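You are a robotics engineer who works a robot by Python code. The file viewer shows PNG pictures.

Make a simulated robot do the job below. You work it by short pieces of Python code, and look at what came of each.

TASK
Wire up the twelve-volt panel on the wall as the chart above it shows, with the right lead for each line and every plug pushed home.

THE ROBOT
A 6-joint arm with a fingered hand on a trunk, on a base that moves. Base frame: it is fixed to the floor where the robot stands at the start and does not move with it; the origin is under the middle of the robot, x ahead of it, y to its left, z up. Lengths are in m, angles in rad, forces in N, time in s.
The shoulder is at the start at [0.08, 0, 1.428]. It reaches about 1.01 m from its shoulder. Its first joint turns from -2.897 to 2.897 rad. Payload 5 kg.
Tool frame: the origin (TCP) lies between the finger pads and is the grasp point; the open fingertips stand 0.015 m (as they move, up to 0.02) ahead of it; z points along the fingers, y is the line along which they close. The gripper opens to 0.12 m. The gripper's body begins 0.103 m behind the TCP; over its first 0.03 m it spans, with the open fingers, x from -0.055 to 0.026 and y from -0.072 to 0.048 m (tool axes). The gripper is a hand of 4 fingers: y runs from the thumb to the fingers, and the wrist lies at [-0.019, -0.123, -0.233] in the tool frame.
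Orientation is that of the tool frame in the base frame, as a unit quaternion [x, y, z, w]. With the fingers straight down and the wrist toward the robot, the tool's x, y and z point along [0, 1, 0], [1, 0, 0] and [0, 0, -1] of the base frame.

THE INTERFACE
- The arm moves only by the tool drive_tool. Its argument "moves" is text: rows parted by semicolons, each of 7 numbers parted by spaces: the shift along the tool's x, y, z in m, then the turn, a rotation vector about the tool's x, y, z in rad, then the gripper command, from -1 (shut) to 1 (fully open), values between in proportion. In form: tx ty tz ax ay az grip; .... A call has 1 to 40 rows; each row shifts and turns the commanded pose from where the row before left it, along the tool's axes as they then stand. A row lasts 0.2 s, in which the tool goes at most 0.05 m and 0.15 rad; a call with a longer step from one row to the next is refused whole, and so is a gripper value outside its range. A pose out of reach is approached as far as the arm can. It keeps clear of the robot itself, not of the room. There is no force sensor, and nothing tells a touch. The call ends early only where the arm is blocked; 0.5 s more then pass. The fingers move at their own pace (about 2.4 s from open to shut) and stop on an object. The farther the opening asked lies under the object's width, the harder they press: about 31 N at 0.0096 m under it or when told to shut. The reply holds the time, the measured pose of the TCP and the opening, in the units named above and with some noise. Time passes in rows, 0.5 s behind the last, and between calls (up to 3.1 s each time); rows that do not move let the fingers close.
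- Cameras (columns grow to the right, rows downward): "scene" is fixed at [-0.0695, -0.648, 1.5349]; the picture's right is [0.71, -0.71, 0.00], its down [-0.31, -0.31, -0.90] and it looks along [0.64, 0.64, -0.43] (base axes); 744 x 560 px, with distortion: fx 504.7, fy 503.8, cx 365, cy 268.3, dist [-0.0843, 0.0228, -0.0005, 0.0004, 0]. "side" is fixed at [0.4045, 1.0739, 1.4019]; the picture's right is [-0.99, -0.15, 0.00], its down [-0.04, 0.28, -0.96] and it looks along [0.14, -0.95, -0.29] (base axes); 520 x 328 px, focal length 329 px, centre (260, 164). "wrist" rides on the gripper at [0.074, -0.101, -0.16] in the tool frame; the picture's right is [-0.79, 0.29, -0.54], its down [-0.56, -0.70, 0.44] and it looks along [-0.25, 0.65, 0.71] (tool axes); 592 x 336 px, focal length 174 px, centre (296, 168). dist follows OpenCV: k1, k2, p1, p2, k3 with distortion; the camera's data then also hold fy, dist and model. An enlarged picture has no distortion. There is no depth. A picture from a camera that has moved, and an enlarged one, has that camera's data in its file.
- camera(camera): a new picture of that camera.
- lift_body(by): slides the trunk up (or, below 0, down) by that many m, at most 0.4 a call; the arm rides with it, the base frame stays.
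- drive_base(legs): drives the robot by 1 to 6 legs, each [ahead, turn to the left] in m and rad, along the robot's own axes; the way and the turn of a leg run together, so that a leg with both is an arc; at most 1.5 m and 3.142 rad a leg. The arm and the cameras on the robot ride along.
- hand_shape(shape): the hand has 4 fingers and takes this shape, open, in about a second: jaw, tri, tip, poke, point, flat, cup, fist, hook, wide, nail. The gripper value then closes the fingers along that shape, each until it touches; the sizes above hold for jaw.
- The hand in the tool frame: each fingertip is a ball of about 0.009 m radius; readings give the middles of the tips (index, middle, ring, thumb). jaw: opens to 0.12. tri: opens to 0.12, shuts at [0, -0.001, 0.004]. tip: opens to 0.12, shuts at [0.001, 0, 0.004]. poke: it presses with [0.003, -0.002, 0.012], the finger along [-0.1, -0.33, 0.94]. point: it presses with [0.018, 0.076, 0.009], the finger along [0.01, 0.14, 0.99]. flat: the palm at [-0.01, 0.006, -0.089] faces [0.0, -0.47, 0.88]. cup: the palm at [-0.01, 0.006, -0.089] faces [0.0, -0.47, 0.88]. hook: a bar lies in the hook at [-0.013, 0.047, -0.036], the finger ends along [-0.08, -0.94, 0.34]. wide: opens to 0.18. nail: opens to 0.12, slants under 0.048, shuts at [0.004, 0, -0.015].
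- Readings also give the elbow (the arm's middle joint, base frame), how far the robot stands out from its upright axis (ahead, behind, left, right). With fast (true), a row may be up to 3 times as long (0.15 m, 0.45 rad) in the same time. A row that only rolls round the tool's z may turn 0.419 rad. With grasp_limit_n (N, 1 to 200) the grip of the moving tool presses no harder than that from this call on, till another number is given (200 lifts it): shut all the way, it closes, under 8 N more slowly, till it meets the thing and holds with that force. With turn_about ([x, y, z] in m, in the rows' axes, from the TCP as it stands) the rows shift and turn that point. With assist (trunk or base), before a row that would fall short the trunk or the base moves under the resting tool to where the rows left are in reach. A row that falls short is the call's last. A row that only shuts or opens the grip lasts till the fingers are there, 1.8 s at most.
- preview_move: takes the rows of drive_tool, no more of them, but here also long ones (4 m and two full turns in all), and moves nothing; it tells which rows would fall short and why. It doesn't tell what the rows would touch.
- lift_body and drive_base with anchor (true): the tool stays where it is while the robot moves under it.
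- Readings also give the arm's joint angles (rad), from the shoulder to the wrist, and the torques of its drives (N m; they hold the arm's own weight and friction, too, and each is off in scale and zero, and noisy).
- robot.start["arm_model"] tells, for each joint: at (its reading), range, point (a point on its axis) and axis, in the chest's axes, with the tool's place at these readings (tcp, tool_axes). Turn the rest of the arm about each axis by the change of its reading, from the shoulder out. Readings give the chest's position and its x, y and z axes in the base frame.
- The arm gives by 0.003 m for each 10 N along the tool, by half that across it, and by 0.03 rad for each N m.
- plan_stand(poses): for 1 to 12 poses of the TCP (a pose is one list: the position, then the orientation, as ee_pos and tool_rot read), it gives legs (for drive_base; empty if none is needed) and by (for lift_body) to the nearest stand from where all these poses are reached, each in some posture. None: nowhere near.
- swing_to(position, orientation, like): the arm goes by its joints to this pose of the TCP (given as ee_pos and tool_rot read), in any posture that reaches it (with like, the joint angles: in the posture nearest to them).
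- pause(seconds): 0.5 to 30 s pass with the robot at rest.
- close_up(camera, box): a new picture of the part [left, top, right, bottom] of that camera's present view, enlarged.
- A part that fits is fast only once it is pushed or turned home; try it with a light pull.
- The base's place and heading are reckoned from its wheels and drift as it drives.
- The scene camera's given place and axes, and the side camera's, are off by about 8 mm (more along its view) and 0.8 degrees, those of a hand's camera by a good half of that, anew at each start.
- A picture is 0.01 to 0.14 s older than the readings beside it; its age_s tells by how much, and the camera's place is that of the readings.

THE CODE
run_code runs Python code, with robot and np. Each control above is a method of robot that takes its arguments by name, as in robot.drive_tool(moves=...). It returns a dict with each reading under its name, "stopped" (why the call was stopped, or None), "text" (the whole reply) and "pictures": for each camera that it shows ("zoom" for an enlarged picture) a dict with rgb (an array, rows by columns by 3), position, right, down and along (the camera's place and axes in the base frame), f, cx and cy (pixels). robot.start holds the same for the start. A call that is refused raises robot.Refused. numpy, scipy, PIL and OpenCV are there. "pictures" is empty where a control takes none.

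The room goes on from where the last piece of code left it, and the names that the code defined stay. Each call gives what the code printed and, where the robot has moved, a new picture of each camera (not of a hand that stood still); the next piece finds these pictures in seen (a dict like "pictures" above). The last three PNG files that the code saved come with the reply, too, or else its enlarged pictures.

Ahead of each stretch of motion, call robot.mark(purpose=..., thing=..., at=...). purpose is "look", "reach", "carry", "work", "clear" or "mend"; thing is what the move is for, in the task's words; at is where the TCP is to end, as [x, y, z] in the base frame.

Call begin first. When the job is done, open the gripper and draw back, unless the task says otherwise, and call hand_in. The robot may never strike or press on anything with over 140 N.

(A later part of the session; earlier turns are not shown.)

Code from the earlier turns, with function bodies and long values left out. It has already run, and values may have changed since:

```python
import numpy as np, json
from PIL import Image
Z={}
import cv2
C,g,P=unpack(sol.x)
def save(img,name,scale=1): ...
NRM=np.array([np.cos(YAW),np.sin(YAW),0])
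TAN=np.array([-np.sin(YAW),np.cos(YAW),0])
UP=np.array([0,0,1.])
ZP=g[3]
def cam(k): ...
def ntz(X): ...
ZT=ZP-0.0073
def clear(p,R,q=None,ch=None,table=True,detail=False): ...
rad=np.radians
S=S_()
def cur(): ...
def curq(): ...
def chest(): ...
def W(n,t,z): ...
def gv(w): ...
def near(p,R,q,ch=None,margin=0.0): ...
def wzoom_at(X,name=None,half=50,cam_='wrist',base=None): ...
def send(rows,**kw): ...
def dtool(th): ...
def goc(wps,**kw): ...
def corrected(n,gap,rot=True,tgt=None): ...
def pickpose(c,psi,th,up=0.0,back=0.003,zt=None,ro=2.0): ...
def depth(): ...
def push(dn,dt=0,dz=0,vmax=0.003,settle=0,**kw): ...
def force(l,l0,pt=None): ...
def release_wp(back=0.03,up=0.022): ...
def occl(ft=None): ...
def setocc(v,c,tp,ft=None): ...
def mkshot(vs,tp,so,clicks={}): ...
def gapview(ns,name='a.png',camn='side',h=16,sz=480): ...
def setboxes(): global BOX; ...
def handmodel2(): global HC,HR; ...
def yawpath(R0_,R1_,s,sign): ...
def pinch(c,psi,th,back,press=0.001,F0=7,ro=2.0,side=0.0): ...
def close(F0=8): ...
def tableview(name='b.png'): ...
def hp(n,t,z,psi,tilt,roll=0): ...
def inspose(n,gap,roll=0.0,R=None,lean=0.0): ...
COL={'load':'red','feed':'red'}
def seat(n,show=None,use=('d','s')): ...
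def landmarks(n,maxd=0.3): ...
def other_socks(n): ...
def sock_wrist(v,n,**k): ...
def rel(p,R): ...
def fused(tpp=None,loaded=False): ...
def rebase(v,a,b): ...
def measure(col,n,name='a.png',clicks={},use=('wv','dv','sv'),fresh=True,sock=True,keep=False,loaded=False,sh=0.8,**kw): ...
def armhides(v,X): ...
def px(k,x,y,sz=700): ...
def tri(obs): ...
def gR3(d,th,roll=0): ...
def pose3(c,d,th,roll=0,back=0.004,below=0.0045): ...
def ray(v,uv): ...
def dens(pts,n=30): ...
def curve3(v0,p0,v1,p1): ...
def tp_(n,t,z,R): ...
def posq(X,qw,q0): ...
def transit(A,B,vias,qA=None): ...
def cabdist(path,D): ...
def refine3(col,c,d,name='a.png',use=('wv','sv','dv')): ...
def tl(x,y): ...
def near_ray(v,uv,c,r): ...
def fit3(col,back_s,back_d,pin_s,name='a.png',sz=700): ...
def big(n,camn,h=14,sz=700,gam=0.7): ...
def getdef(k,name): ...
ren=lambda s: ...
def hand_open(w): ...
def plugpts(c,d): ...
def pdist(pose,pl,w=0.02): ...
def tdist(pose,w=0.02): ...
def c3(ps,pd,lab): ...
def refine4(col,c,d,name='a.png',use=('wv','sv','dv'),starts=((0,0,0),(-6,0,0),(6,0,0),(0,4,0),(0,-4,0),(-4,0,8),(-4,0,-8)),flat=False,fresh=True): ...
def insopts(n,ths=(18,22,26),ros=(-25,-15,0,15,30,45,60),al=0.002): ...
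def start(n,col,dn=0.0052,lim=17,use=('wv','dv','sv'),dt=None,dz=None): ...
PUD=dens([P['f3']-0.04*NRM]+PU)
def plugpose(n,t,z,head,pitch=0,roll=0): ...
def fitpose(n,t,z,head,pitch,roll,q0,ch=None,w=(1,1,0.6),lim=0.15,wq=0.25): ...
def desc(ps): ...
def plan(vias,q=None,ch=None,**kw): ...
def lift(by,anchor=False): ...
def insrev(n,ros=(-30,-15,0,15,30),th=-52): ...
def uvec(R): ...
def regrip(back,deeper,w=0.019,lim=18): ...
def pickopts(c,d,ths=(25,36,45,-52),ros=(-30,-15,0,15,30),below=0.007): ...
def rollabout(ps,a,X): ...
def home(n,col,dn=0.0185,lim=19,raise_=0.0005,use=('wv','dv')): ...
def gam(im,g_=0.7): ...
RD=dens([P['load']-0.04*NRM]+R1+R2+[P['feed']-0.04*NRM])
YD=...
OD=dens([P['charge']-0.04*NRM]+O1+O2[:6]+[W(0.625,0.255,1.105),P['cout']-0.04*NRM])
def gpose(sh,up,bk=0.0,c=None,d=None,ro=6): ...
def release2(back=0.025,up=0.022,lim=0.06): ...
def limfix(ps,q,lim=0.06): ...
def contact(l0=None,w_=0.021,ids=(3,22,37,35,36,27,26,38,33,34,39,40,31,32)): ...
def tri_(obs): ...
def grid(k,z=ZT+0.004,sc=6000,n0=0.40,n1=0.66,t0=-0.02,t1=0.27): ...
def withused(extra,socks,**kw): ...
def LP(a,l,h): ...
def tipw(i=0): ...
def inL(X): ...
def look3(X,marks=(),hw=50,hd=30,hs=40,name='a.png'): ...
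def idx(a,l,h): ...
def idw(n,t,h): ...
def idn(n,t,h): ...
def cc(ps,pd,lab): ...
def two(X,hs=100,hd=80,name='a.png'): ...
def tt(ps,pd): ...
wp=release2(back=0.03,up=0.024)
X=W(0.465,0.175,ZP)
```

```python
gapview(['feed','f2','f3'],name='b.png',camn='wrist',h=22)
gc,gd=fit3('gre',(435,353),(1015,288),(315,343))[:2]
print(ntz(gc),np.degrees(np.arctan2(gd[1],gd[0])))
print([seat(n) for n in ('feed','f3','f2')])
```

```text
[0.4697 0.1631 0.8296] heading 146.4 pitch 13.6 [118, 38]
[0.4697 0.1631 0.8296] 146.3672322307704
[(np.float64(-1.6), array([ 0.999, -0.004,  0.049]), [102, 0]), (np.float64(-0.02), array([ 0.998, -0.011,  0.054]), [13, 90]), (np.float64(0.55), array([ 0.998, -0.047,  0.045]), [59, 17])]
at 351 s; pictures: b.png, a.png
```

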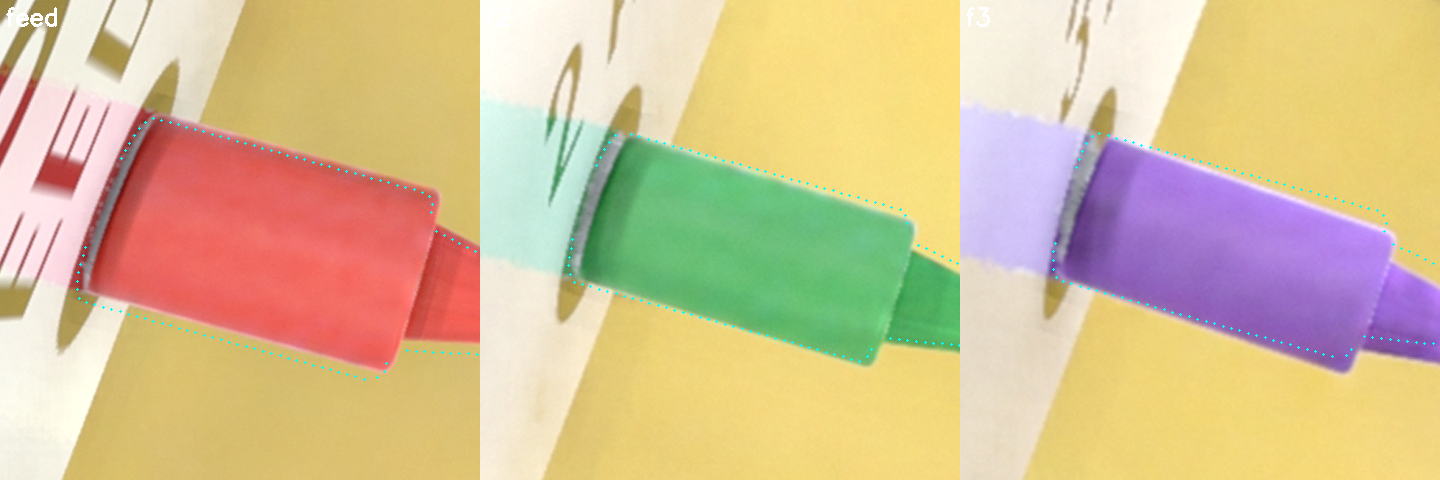

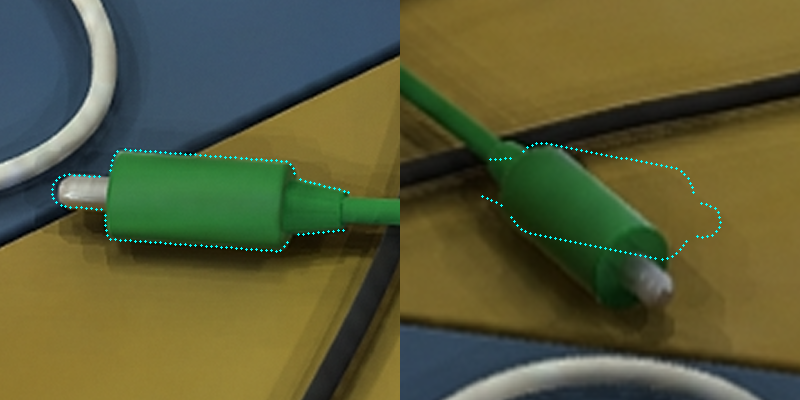

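```python
def fitp(col,bs,bd,ps,pd,name='a.png',flat=False):
    b=tri_([('sv',px('sv',*bs)),('dv',px('dv',bd[0]-700,bd[1]))]);p_=tri_([('sv',px('sv',*ps)),('dv',px('dv',pd[0]-700,pd[1]))])
    d=(p_-b)/np.linalg.norm(p_-b);print('len',np.linalg.norm(p_-b).round(4))
    return refine4(col,b+0.014*d,d,name=name,use=('sv','dv'),starts=((0,0,0),(1.5,0,0),(-1.5,0,0)),flat=flat)
def tiles(X,hs=45,hd=43,name='c.png'):
    wzoom_at(X,'sv',half=hs,cam_='scene');wzoom_at(X,'dv',half=hd,cam_='side')
    save(np.hstack([cv2.resize(gam(Z['sv']['rgb']),(700,700)),cv2.resize(gam(Z['dv']['rgb']),(700,700))]),name)
gc,gd=fitp('gre',(435,353),(1015,290),(317,343),(1062,370))
pickopts(gc,gd,ths=(22,27),ros=(-8,0,8),below=0.003)
two(W(0.56,0.06,0.89),hs=75,hd=65,name='c.png')
```

```text
len 0.0375
at [0.4719 0.1663 0.8266] moved [-0.6  1.8 -1.1] heading 128.3 pitch 0.2 n [122, 67] wrist offs [-0.  0.]
22  | -8: [ 1.68  0.82 -1.31 -0.77] 2 | 0: [ 1.68  0.69 -1.4  -0.63] 6 | 8: [ 1.67  0.58 -1.49 -0.52] 2
27  | -8: [ 1.61  0.88 -1.36 -0.77] 1 | 0: [ 1.63  0.76 -1.43 -0.63] 6 | 8: [ 1.61  0.65 -1.52 -0.51] 2
at 351 s; pictures: a.png, c.png, b.png
```

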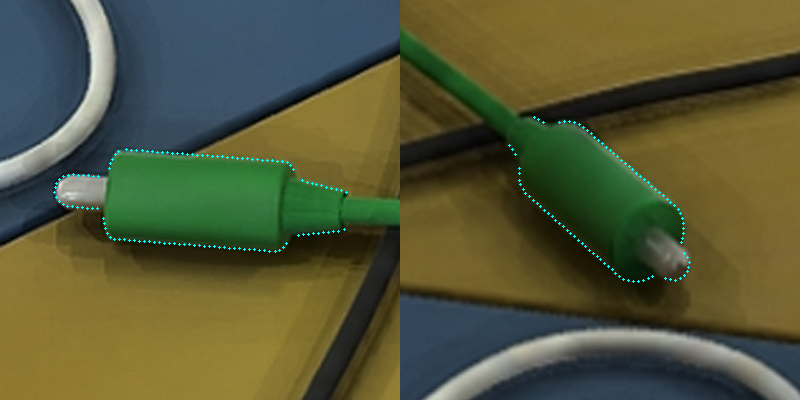

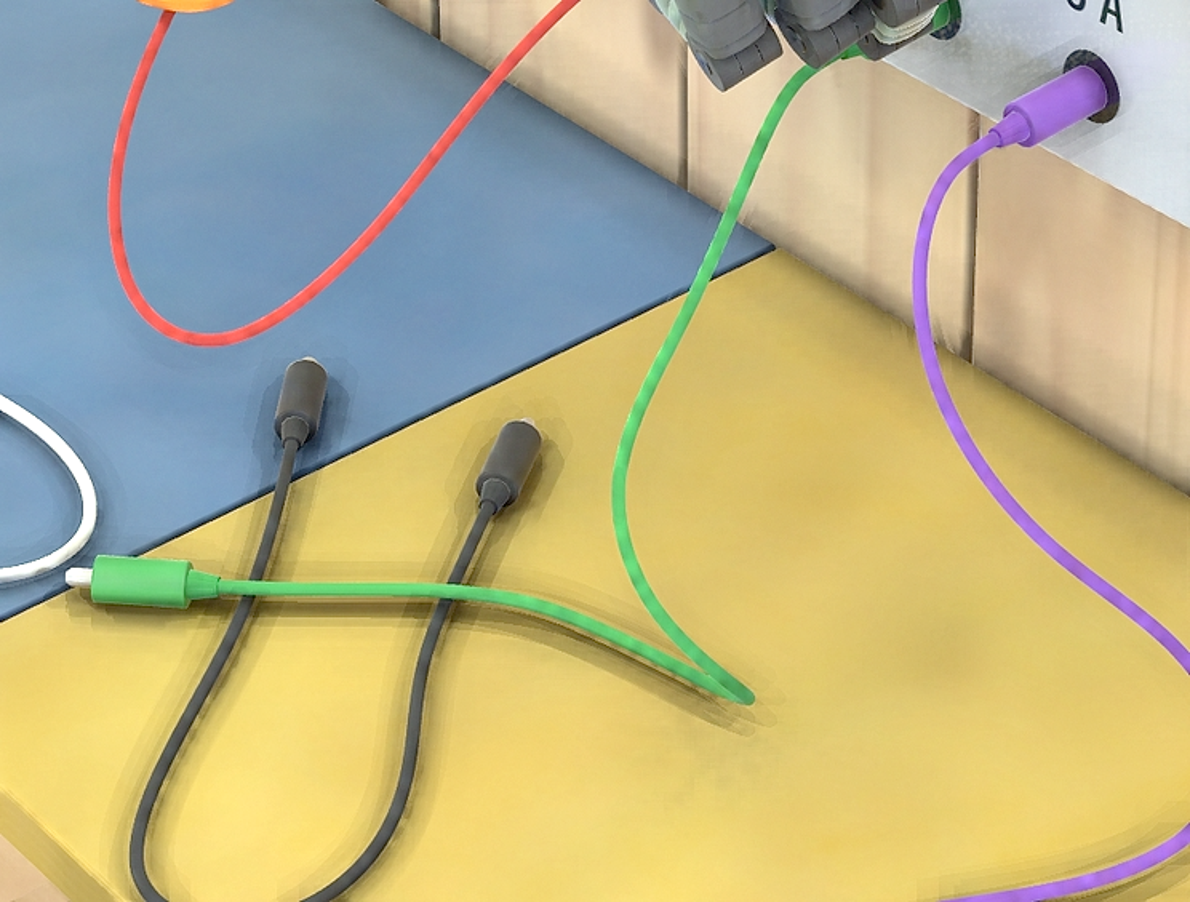

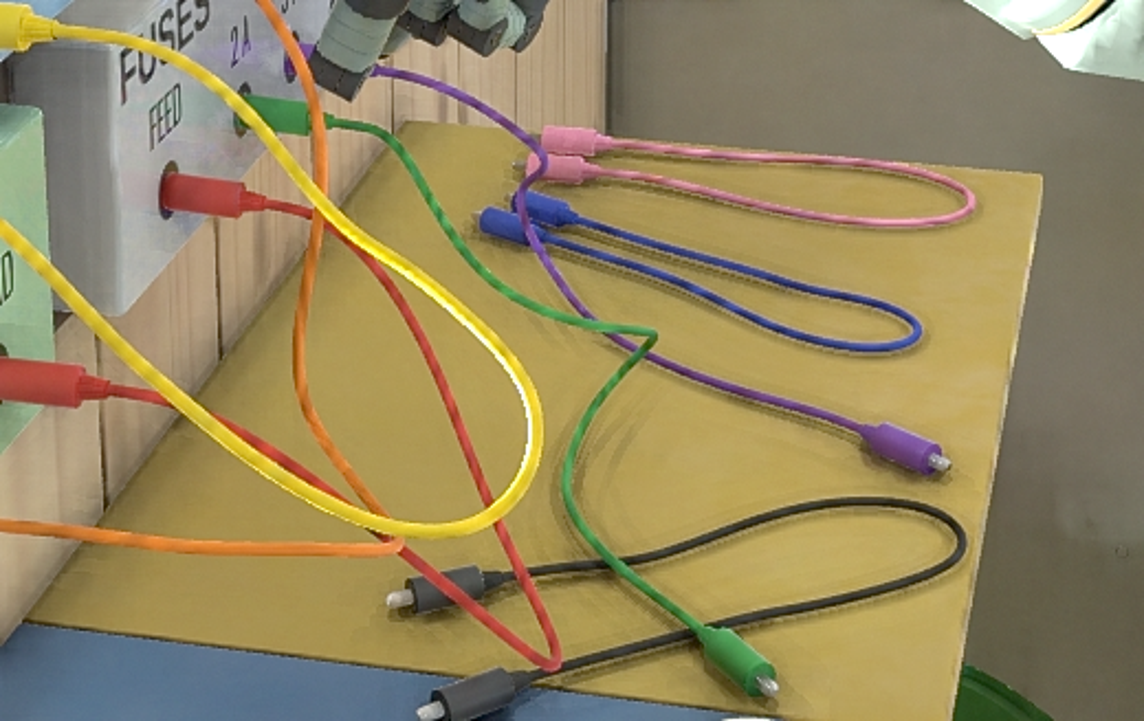

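```python
vs=[cam('sv'),cam('dv')]
GD=dens([P['f2']-0.04*NRM]+cc([(800,80),(740,195),(680,330),(625,450),(625,560),(680,645),(752,698)],[(335,124),(385,135),(430,195),(470,260),(520,298),(590,325),(655,333)],'g'))
psi=np.arctan2(gd[1],gd[0]);th=rad(25)
pg,Rg=pickpose(gc,psi,th,back=0.004,up=0.02)
print('at pick',cabdist([pickpose(gc,psi,th,back=0.004),(pg,Rg)],RD),cabdist([(pg,Rg)],GD))
Pab=(pg+0.04*UP-0.012*NRM,Rg)
vi=transit(cur(),Pab,[(0.585,0.07,1.02,0.10),(0.50,0.105,0.985,0.5)])
path=goc(vi+[Pab,(pg,Rg)],dry=True,vmax=0.035,wmax=0.14)
print(cabdist(path,RD));print(cabdist(path,GD));print(min(cabdist(path,YD)),min(cabdist(path,PUD)))
```

```text
g [[639, 62, 160, np.float64(0.2)], [615, 61, 132, np.float64(0.4)], [589, 58, 99, np.float64(0.4)], [558, 45, 79, np.float64(0.2)], [537, 20, 65, np.float64(0.2)], [536, -5, 53, np.float64(2.3)], [542, -26, 43, np.float64(0.3)]]
at pick [0.022, 0.016] [0.05]
rows 21 max joint step 0.16 limit margin 0.07 clearance 0.025 (row,sphere,box (20, 22, 6)) q_end [ 0.1  -0.02  0.    1.71  0.75 -1.44 -0.63]
[0.054, 0.064, 0.077, 0.087, 0.098, 0.108, 0.109, 0.106, 0.102, 0.096, 0.09, 0.081, 0.071, 0.062, 0.054, 0.048, 0.042, 0.037, 0.029, 0.016, 0.016]
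[0.042, 0.047, 0.058, 0.064, 0.069, 0.073, 0.077, 0.077, 0.075, 0.073, 0.074, 0.078, 0.079, 0.076, 0.076, 0.079, 0.078, 0.078, 0.072, 0.058, 0.05]
0.152 0.047
at 351 s; pictures: none, as the robot has not moved
```

```python
robot.mark(purpose='reach',thing='green lead: second plug',at=(pg-0.02*UP).round(3).tolist())
goc(vi+[Pab,(pg,Rg)],grip=gv(0.021),vmax=0.035,wmax=0.14)
gc,gd=refine4('gre',gc,gd,name='a.png',starts=((0,0,0),(2,0,0),(-2,0,0)),flat=True)
print('index',ntz(tipw(0)),'thumb',ntz(tipw(3)))
```

```text
rows 21 max joint step 0.16 limit margin 0.07 clearance 0.025 (row,sphere,box (20, 22, 6)) q_end [ 0.1  -0.02  0.    1.71  0.75 -1.44 -0.63]
t=355.4 ntz [0.4727 0.1656 0.8324] open 0.0215 err mm [-0.3 -0.7 -1. ] rot [-3. -1. -5.] tips [0.0037, 0.0193, -0.0156] [0.0034, -0.0212, -0.0162]
at [0.4721 0.1661 0.8267] moved [ 0.3 -0.2  0.1] heading 129.0 pitch 0.2 n [92, 19, 50] wrist offs [-0.  -0.5]
index [0.4888 0.1757 0.8487] thumb [0.459  0.1483 0.8478]
at 355 s; pictures: scene, wrist, side, a.png
```

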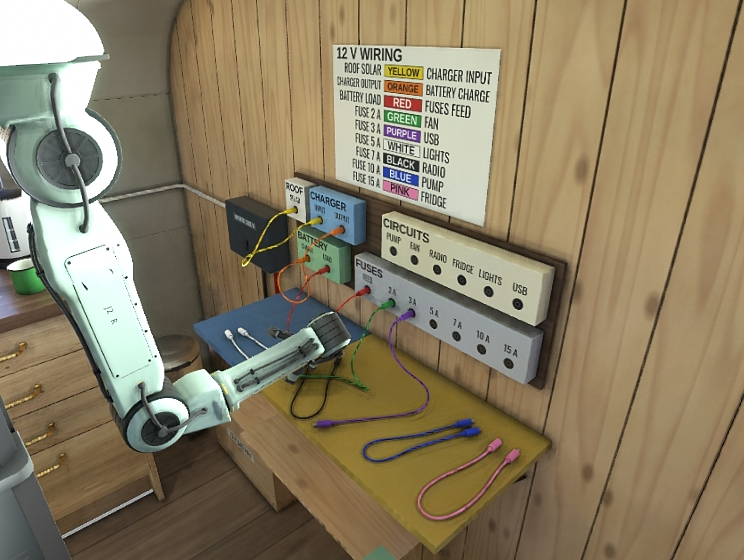

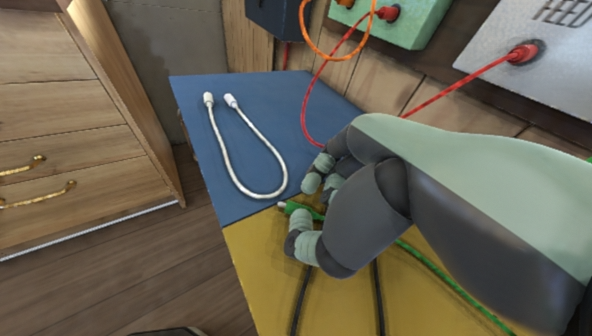

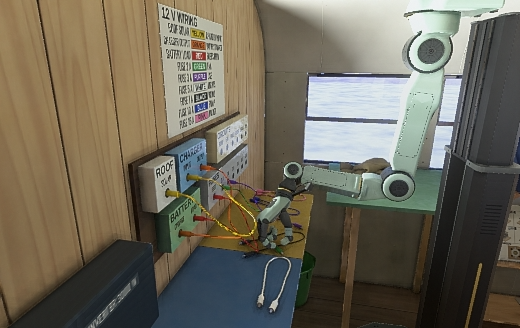

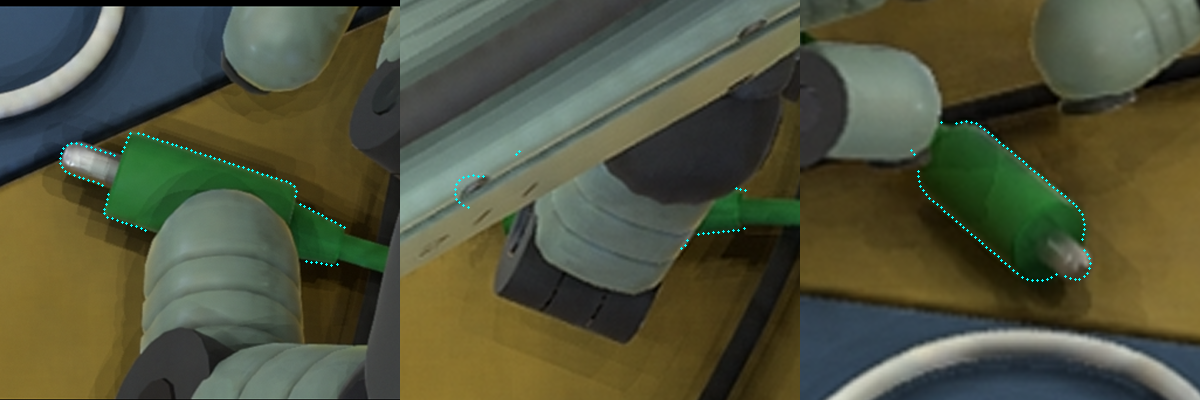

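```python
S.bias=(np.zeros(3),np.eye(3))
pinch(gc,np.arctan2(gd[1],gd[0]),rad(25),0.004,press=0.001,F0=11,ro=1.0)
f=measure('gre',None,sock=False,use=('wv','dv'))
```

```text
rows 3 max joint step 0.03 limit margin 0.57 clearance 0.005 (row,sphere,box (2, 27, 6)) q_end [ 0.09 -0.    0.    1.64  0.75 -1.41 -0.66]
t=356.5 ntz [0.4733 0.166  0.8134] open 0.0219 err mm [0.3 0.1 1. ] rot [-1. -1. -3.] tips [0.0037, 0.0193, -0.0156] [0.004, -0.02, -0.0172]
force [ 0.9  1.1 -7.6]
t=358.0 ntz [0.4721 0.167  0.8133] open 0.0094 tips [0.0042, 0.0101, -0.0168] [0.0041, -0.017, -0.0175]
force [ 0.5  0.4 -4.9] tips over plug axis mm [np.float64(4.0), np.float64(4.1)]
others []
dir [-0.735  0.678 -0.   ] hand err [ 0.8 -0.6  1.1] n [86, 64] sd tip [0.15 0.68 0.45] tip-sock mm None
plug centre from tips mm: along 4.1 side -0.3 below 4.6 tips apart 27.1 tilt 24.7
at 358 s; pictures: scene, wrist, side, a.png
```

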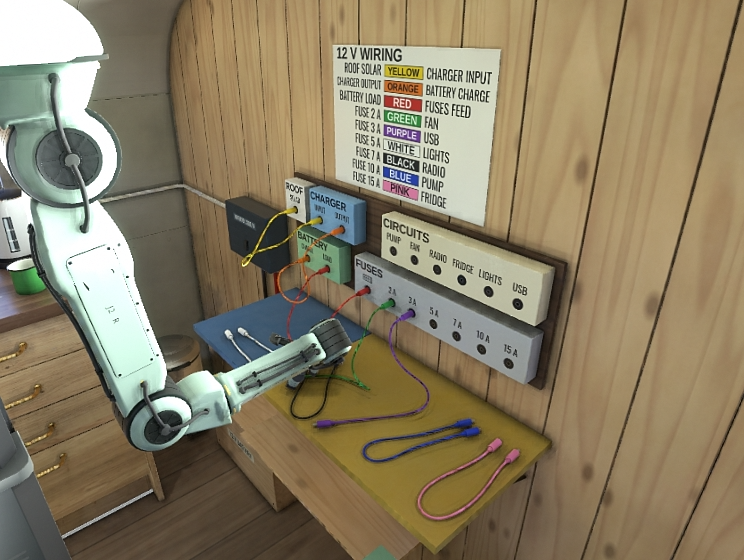

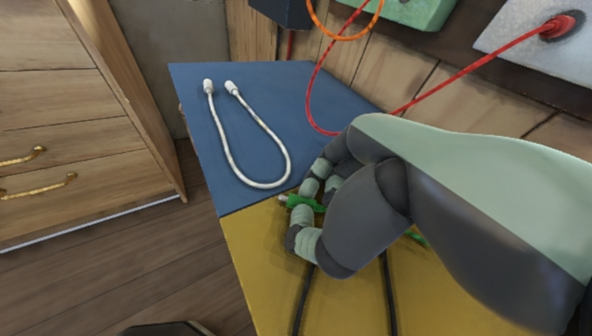

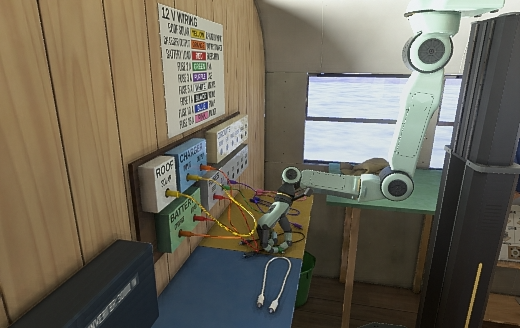

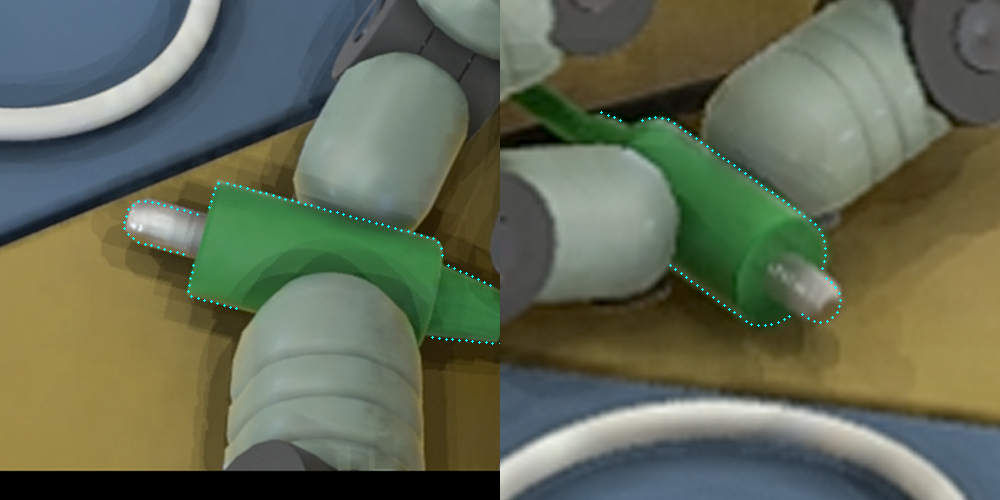

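```python
p,R=S.cmd
T=inspose('fan',0.018,roll=rad(-12));pre=(T[0]-0.03*NRM-0.002*UP,T[1])
w1=(p+0.012*UP-0.002*NRM,R);w2=(p+0.045*UP-0.012*NRM-0.008*TAN,R)
vi=transit(w2,pre,[(0.47,0.125,0.95,0.25),(0.51,0.06,1.04,0.6),(0.57,0.015,1.10,0.88)])
wps=[w1,w2]+vi+[pre,T]
path=goc(wps,dry=True,vmax=0.03,wmax=0.13);print(min(cabdist(path,RD)),min(cabdist(path,GD)),min(cabdist(path,PUD)),min(cabdist(path,OD)))
robot.mark(purpose='carry',thing='green lead: second plug to FAN',at=T[0].round(3).tolist())
goc(wps,vmax=0.03,wmax=0.13,grasp_limit_n=13)
f=measure('gre','fan')
```

```text
rows 24 max joint step 0.15 limit margin 0.04 clearance 0.014 (row,sphere,box (0, 27, 6)) q_end [-0.26  0.44  0.    1.83 -1.06 -1.93  1.5 ]
0.02 0.047 0.109 0.146
rows 24 max joint step 0.15 limit margin 0.04 clearance 0.014 (row,sphere,box (0, 27, 6)) q_end [-0.26  0.44  0.    1.83 -1.06 -1.93  1.5 ]
t=363.5 ntz [ 0.6486 -0.007   1.1018] open 0.0054 err mm [-1.8  0.5 -0.9] rot [-1. -2.  1.] tips [0.0046, 0.0106, -0.0134] [0.0049, -0.0153, -0.0173]
landmark f3 [ 1.2 -1.4] [90]
landmark f2 [ 0.9 -2.7] [58]
socket in wrist view (array([1.1, 4.7]), 0.55) others ['pump', 'f3_p', 'f2_p']
dir [ 0.999 -0.041  0.021] hand err [ 0.4 -0.6  0.4] n [67, 28] sd tip [0.14 0.32 0.25] tip-sock mm [-18.3  -1.5  -1.3]
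plug centre from tips mm: along 3.5 side -1.9 below 5.0 tips apart 26.2 tilt 24.2
at 363 s; pictures: scene, wrist, side, a.png
```

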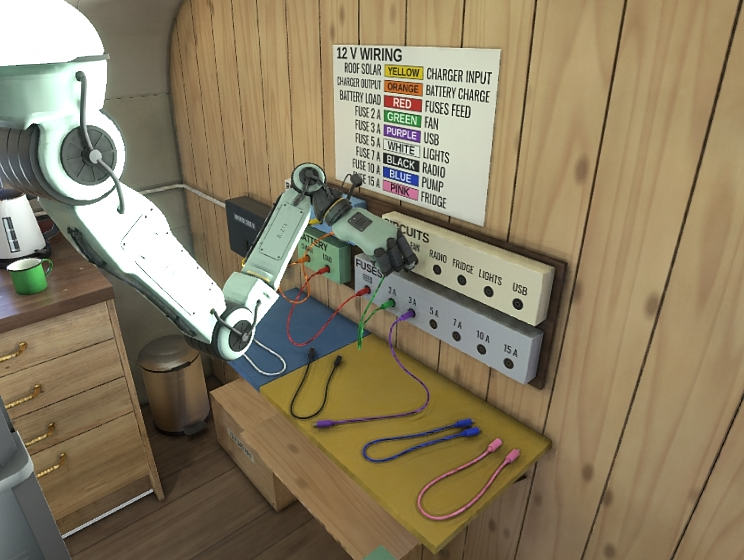

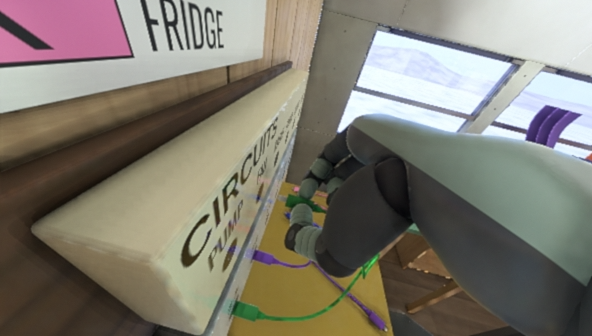

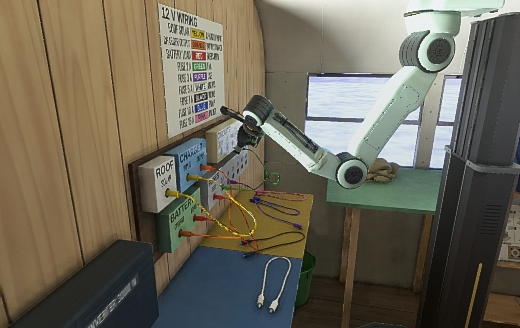

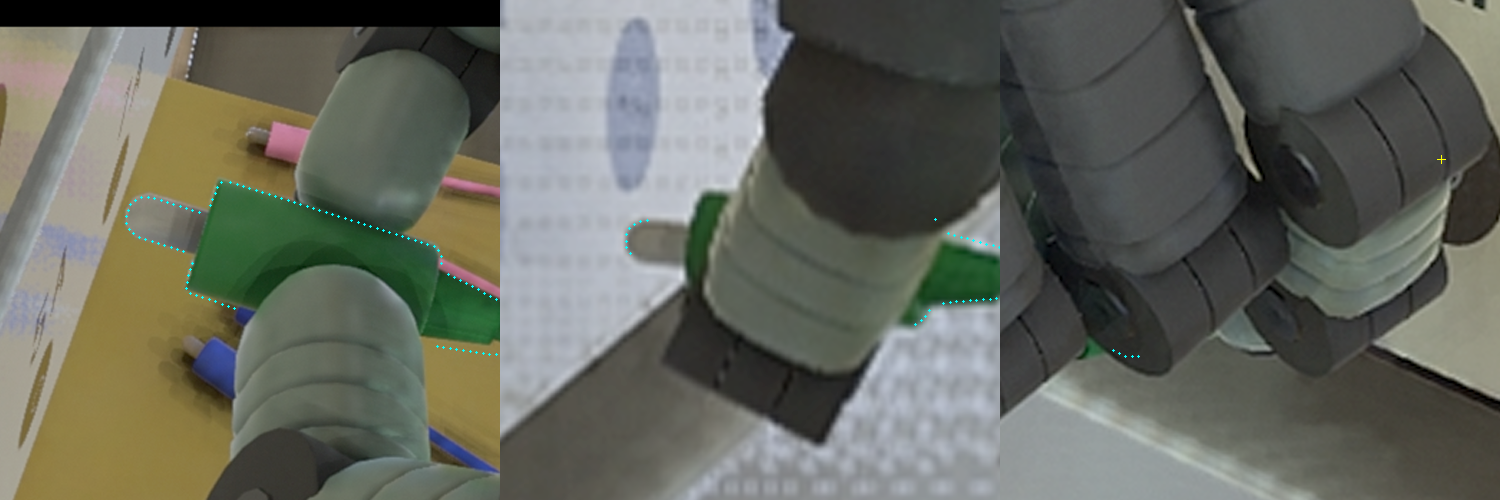

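```python
def tomouth(n,col,what):
    T=corrected(n,0.002)
    q=near(*T,curq());print('q',None if q is None else q.round(2),'clear at home',clear(T[0]+0.0137*NRM,T[1],q,chest(),detail=True))
    robot.mark(purpose='work',thing=what,at=(T[0]+0.012*NRM).round(3).tolist())
    goc([T],vmax=0.008,ramp=1,settle=0)
    return measure(col,n,keep=True)
f=tomouth('fan','gre','green lead: push the plug home in FAN')
```

```text
q [-0.24  0.47  0.    1.8  -1.03 -1.91  1.47] clear at home (np.float64(0.008357476851361411), (np.int64(22), np.int64(1)))
rows 3 max joint step 0.02 limit margin 0.08 clearance 0.022 (row,sphere,box (2, 22, 1)) q_end [-0.24  0.47  0.    1.8  -1.03 -1.91  1.47]
t=364.6 ntz [ 0.6662 -0.0061  1.1042] open 0.0053 err mm [-0.6  0.9 -0.3] rot [ 4. -2. -6.] tips [0.0051, 0.0101, -0.0141] [0.0049, -0.0153, -0.0173]
landmark f3 [1.  0.3] [100]
landmark f2 [ 0.7 -0.8] [66]
socket in wrist view (array([1.5, 6.1]), 0.29) others ['f3_p', 'f2_p']
dir [0.999 0.038 0.033] hand err [ 0.6 -0.4  0.7] n [65, 29, 83, 26] sd tip [0.15 0.33 0.26] tip-sock mm [-0.9  0.4  0.3]
plug centre from tips mm: along 3.2 side -0.6 below 7.3 tips apart 25.6 tilt 21.7
at 365 s; pictures: scene, wrist, side, a.png
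```

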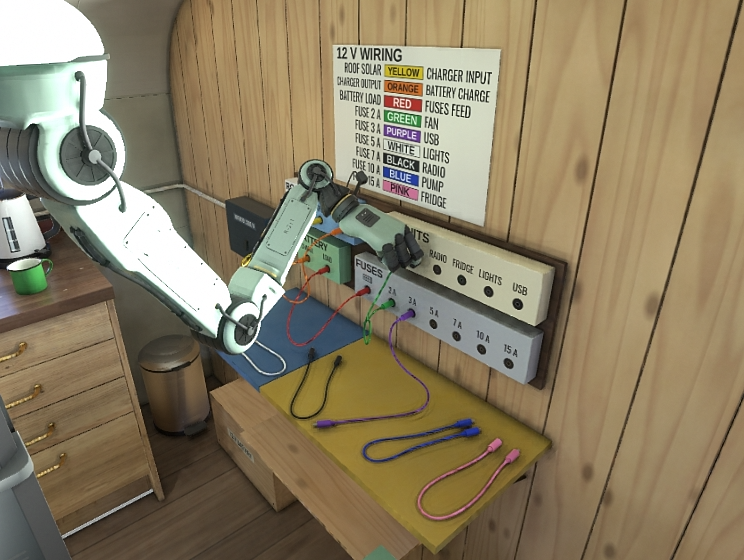

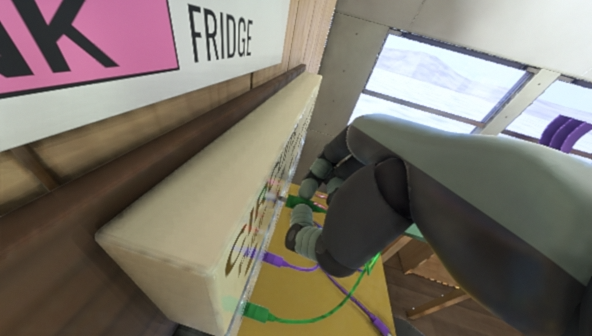

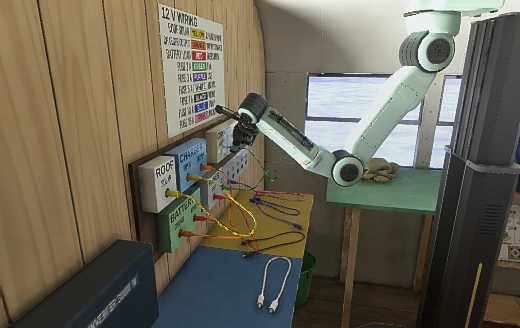

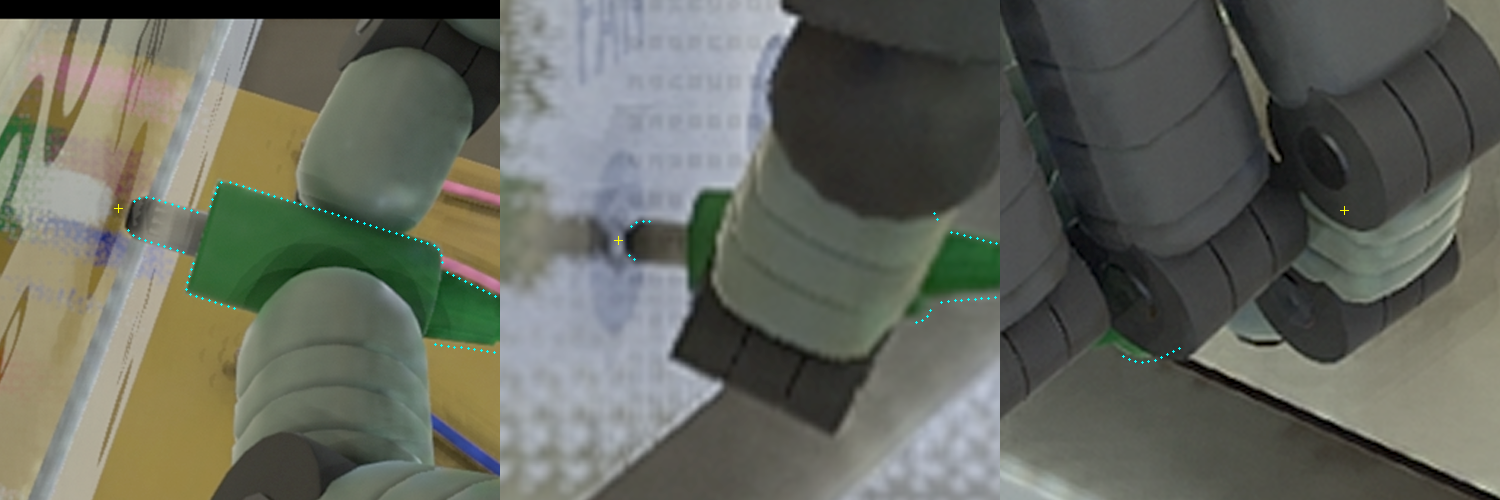

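```python
f=home('fan','gre',dn=0.0175)
```

```text
rows 7 max joint step 0.01 limit margin 0.10 clearance 0.004 (row,sphere,box (6, 22, 1)) q_end [-0.23  0.5   0.    1.74 -1.01 -1.88  1.49]
t=366.2 ntz [ 0.6776 -0.0058  1.1042] open 0.005 err mm [-7.5  1.7 -0.6] rot [ 3. -4. -6.] tips [0.0051, 0.0101, -0.0141] [0.0027, -0.0158, -0.0178]
force [10.7 -0.4  0.5]
others []
dir [ 1.     0.006 -0.014] hand err [0.9 0.2 0.2] n [53, 19] sd tip [0.44 1.9  1.69] tip-sock mm [12.   1.2 -1.3]
plug centre from tips mm: along 5.1 side -0.8 below 5.9 tips apart 26.3 tilt 24.9
at 366 s; pictures: scene, wrist, side, b.png, a.png
```

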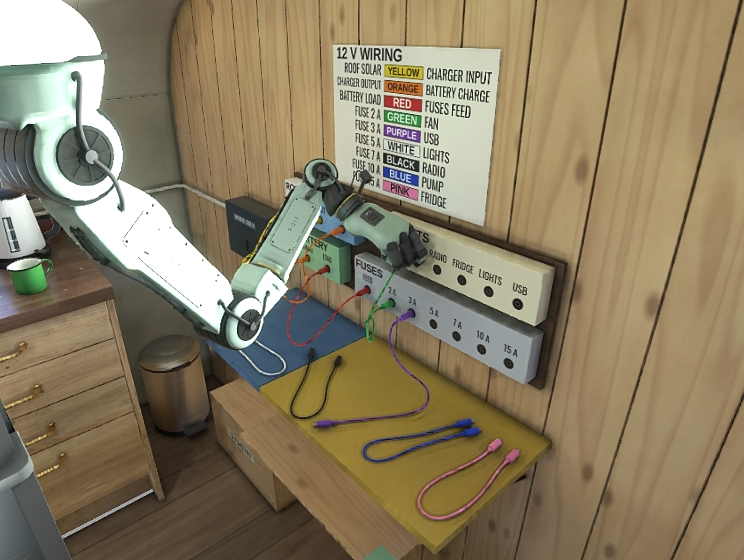

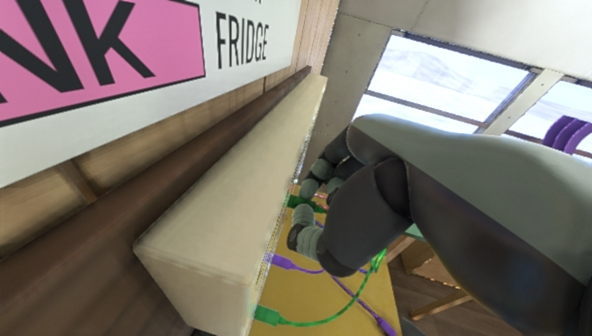

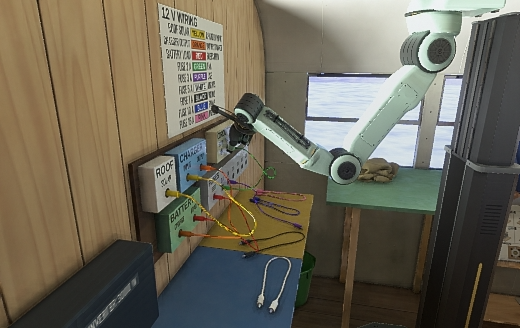

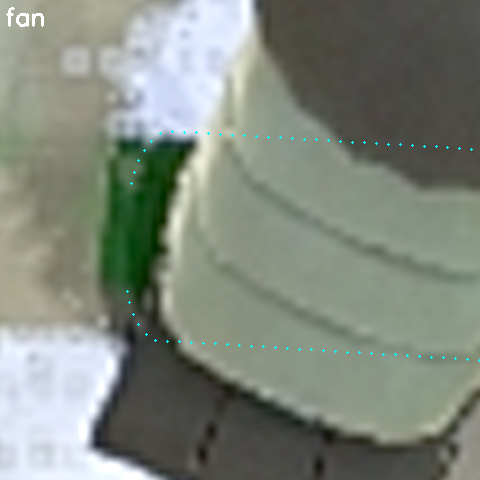

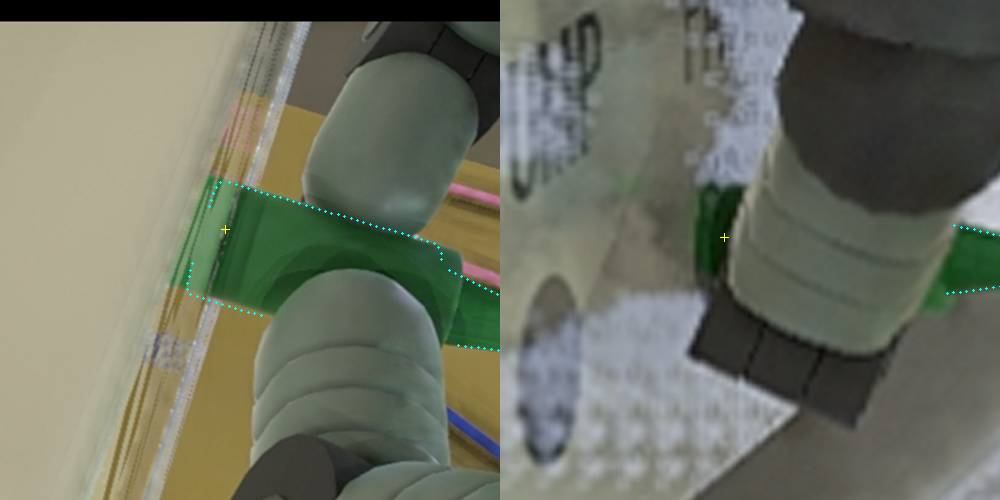

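```python
def finish(n,col,what,pull=-0.011,back=0.03,up=0.024,w=0.02):
    robot.mark(purpose='work',thing=what+': light pull',at=(S.cmd[0]+pull*NRM).round(3).tolist())
    push(pull);F=force(S.log[-1],S.L0)[0];print('pull force',F)
    if F[0]>-2: print('WEAK PULL');return False
    robot.mark(purpose='clear',thing=what+': let go',at=release_wp(back,up)[-1][0].round(3).tolist())
    send([f'0 0 0 0 0 0 {gv(w):.4f}'])
    goc(release2(back=back,up=up),grip=gv(w),vmax=0.014,ramp=2,settle=0,force=True)
    S.used.add(n);COL[n]=col;setboxes()
    try: print(seat(n))
    except Exception as e: print('seat',e)
    gapview([n],name='b.png',h=22);i1=np.array(Image.open('b.png'));gapview([n],name='b.png',camn='wrist',h=22);save(np.hstack([i1,np.array(Image.open('b.png'))]),'b.png')
    return True
finish('fan','gre','green lead: plug in FAN')
```

```text
rows 4 max joint step 0.01 limit margin 0.11 clearance 0.006 (row,sphere,box (0, 22, 1)) q_end [-0.24  0.48  0.    1.77 -1.02 -1.9   1.48]
t=367.3 ntz [ 0.6765 -0.005   1.104 ] open 0.0036 err mm [ 2.4  2.4 -0.8] rot [ 5. -2. -4.] tips [0.0051, 0.0101, -0.0141] [0.0049, -0.0163, -0.0162]
pull force [-6.8 -1.5  0.2]
turned by 1.2
rows 4 max joint step 0.05 limit margin 0.06 clearance 0.017 (row,sphere,box (0, 22, 1)) q_end [-0.27  0.45  0.    1.9  -1.07 -1.95  1.4 ]
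t=370.1 ntz [0.6446 0.0006 1.1278] open 0.0205 err mm [-0.1  3.2 -0.5] rot [ 4. -4. -6.] tips [0.0051, 0.0197, -0.0137] [0.003, -0.0203, -0.0158]
(np.float64(-0.64), array([ 0.997, -0.016,  0.074]), [99, 69])
at 370 s; pictures: scene, wrist, side, b.png
```

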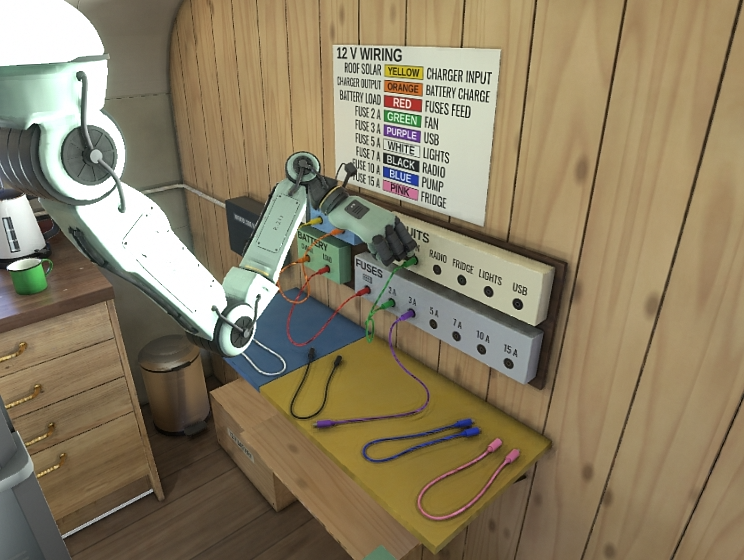

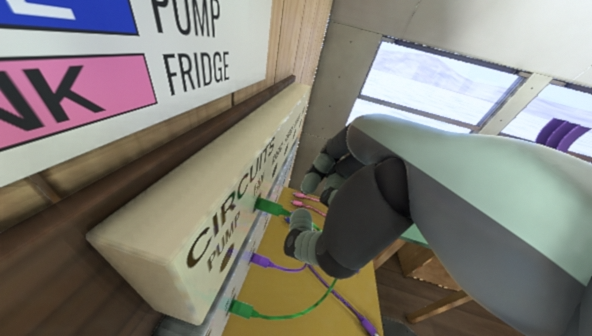

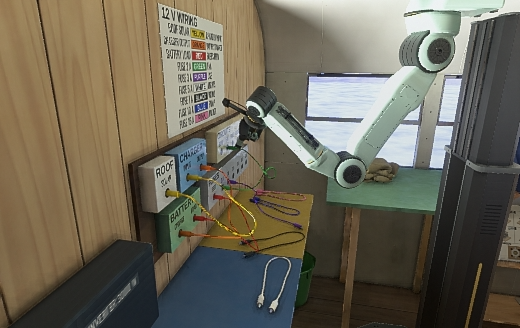

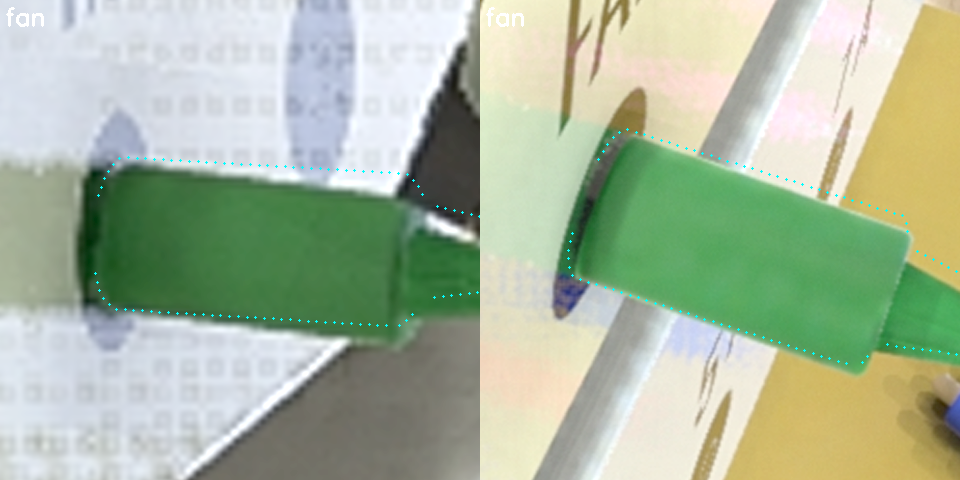

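```python
tiles(W(0.63,-0.26,ZP),hs=55,hd=43,name='a.png')
wzoom_at(W(0.57,-0.22,ZP),'sv2',half=110,cam_='scene')
Z['s3']=Z['sv2'];save(grid('s3',z=ZT+0.005,n0=0.38,n1=0.74,t0=-0.38,t1=0.05,sc=5000),'b.png')
```

```text
at 370 s; pictures: a.png, b.png
```

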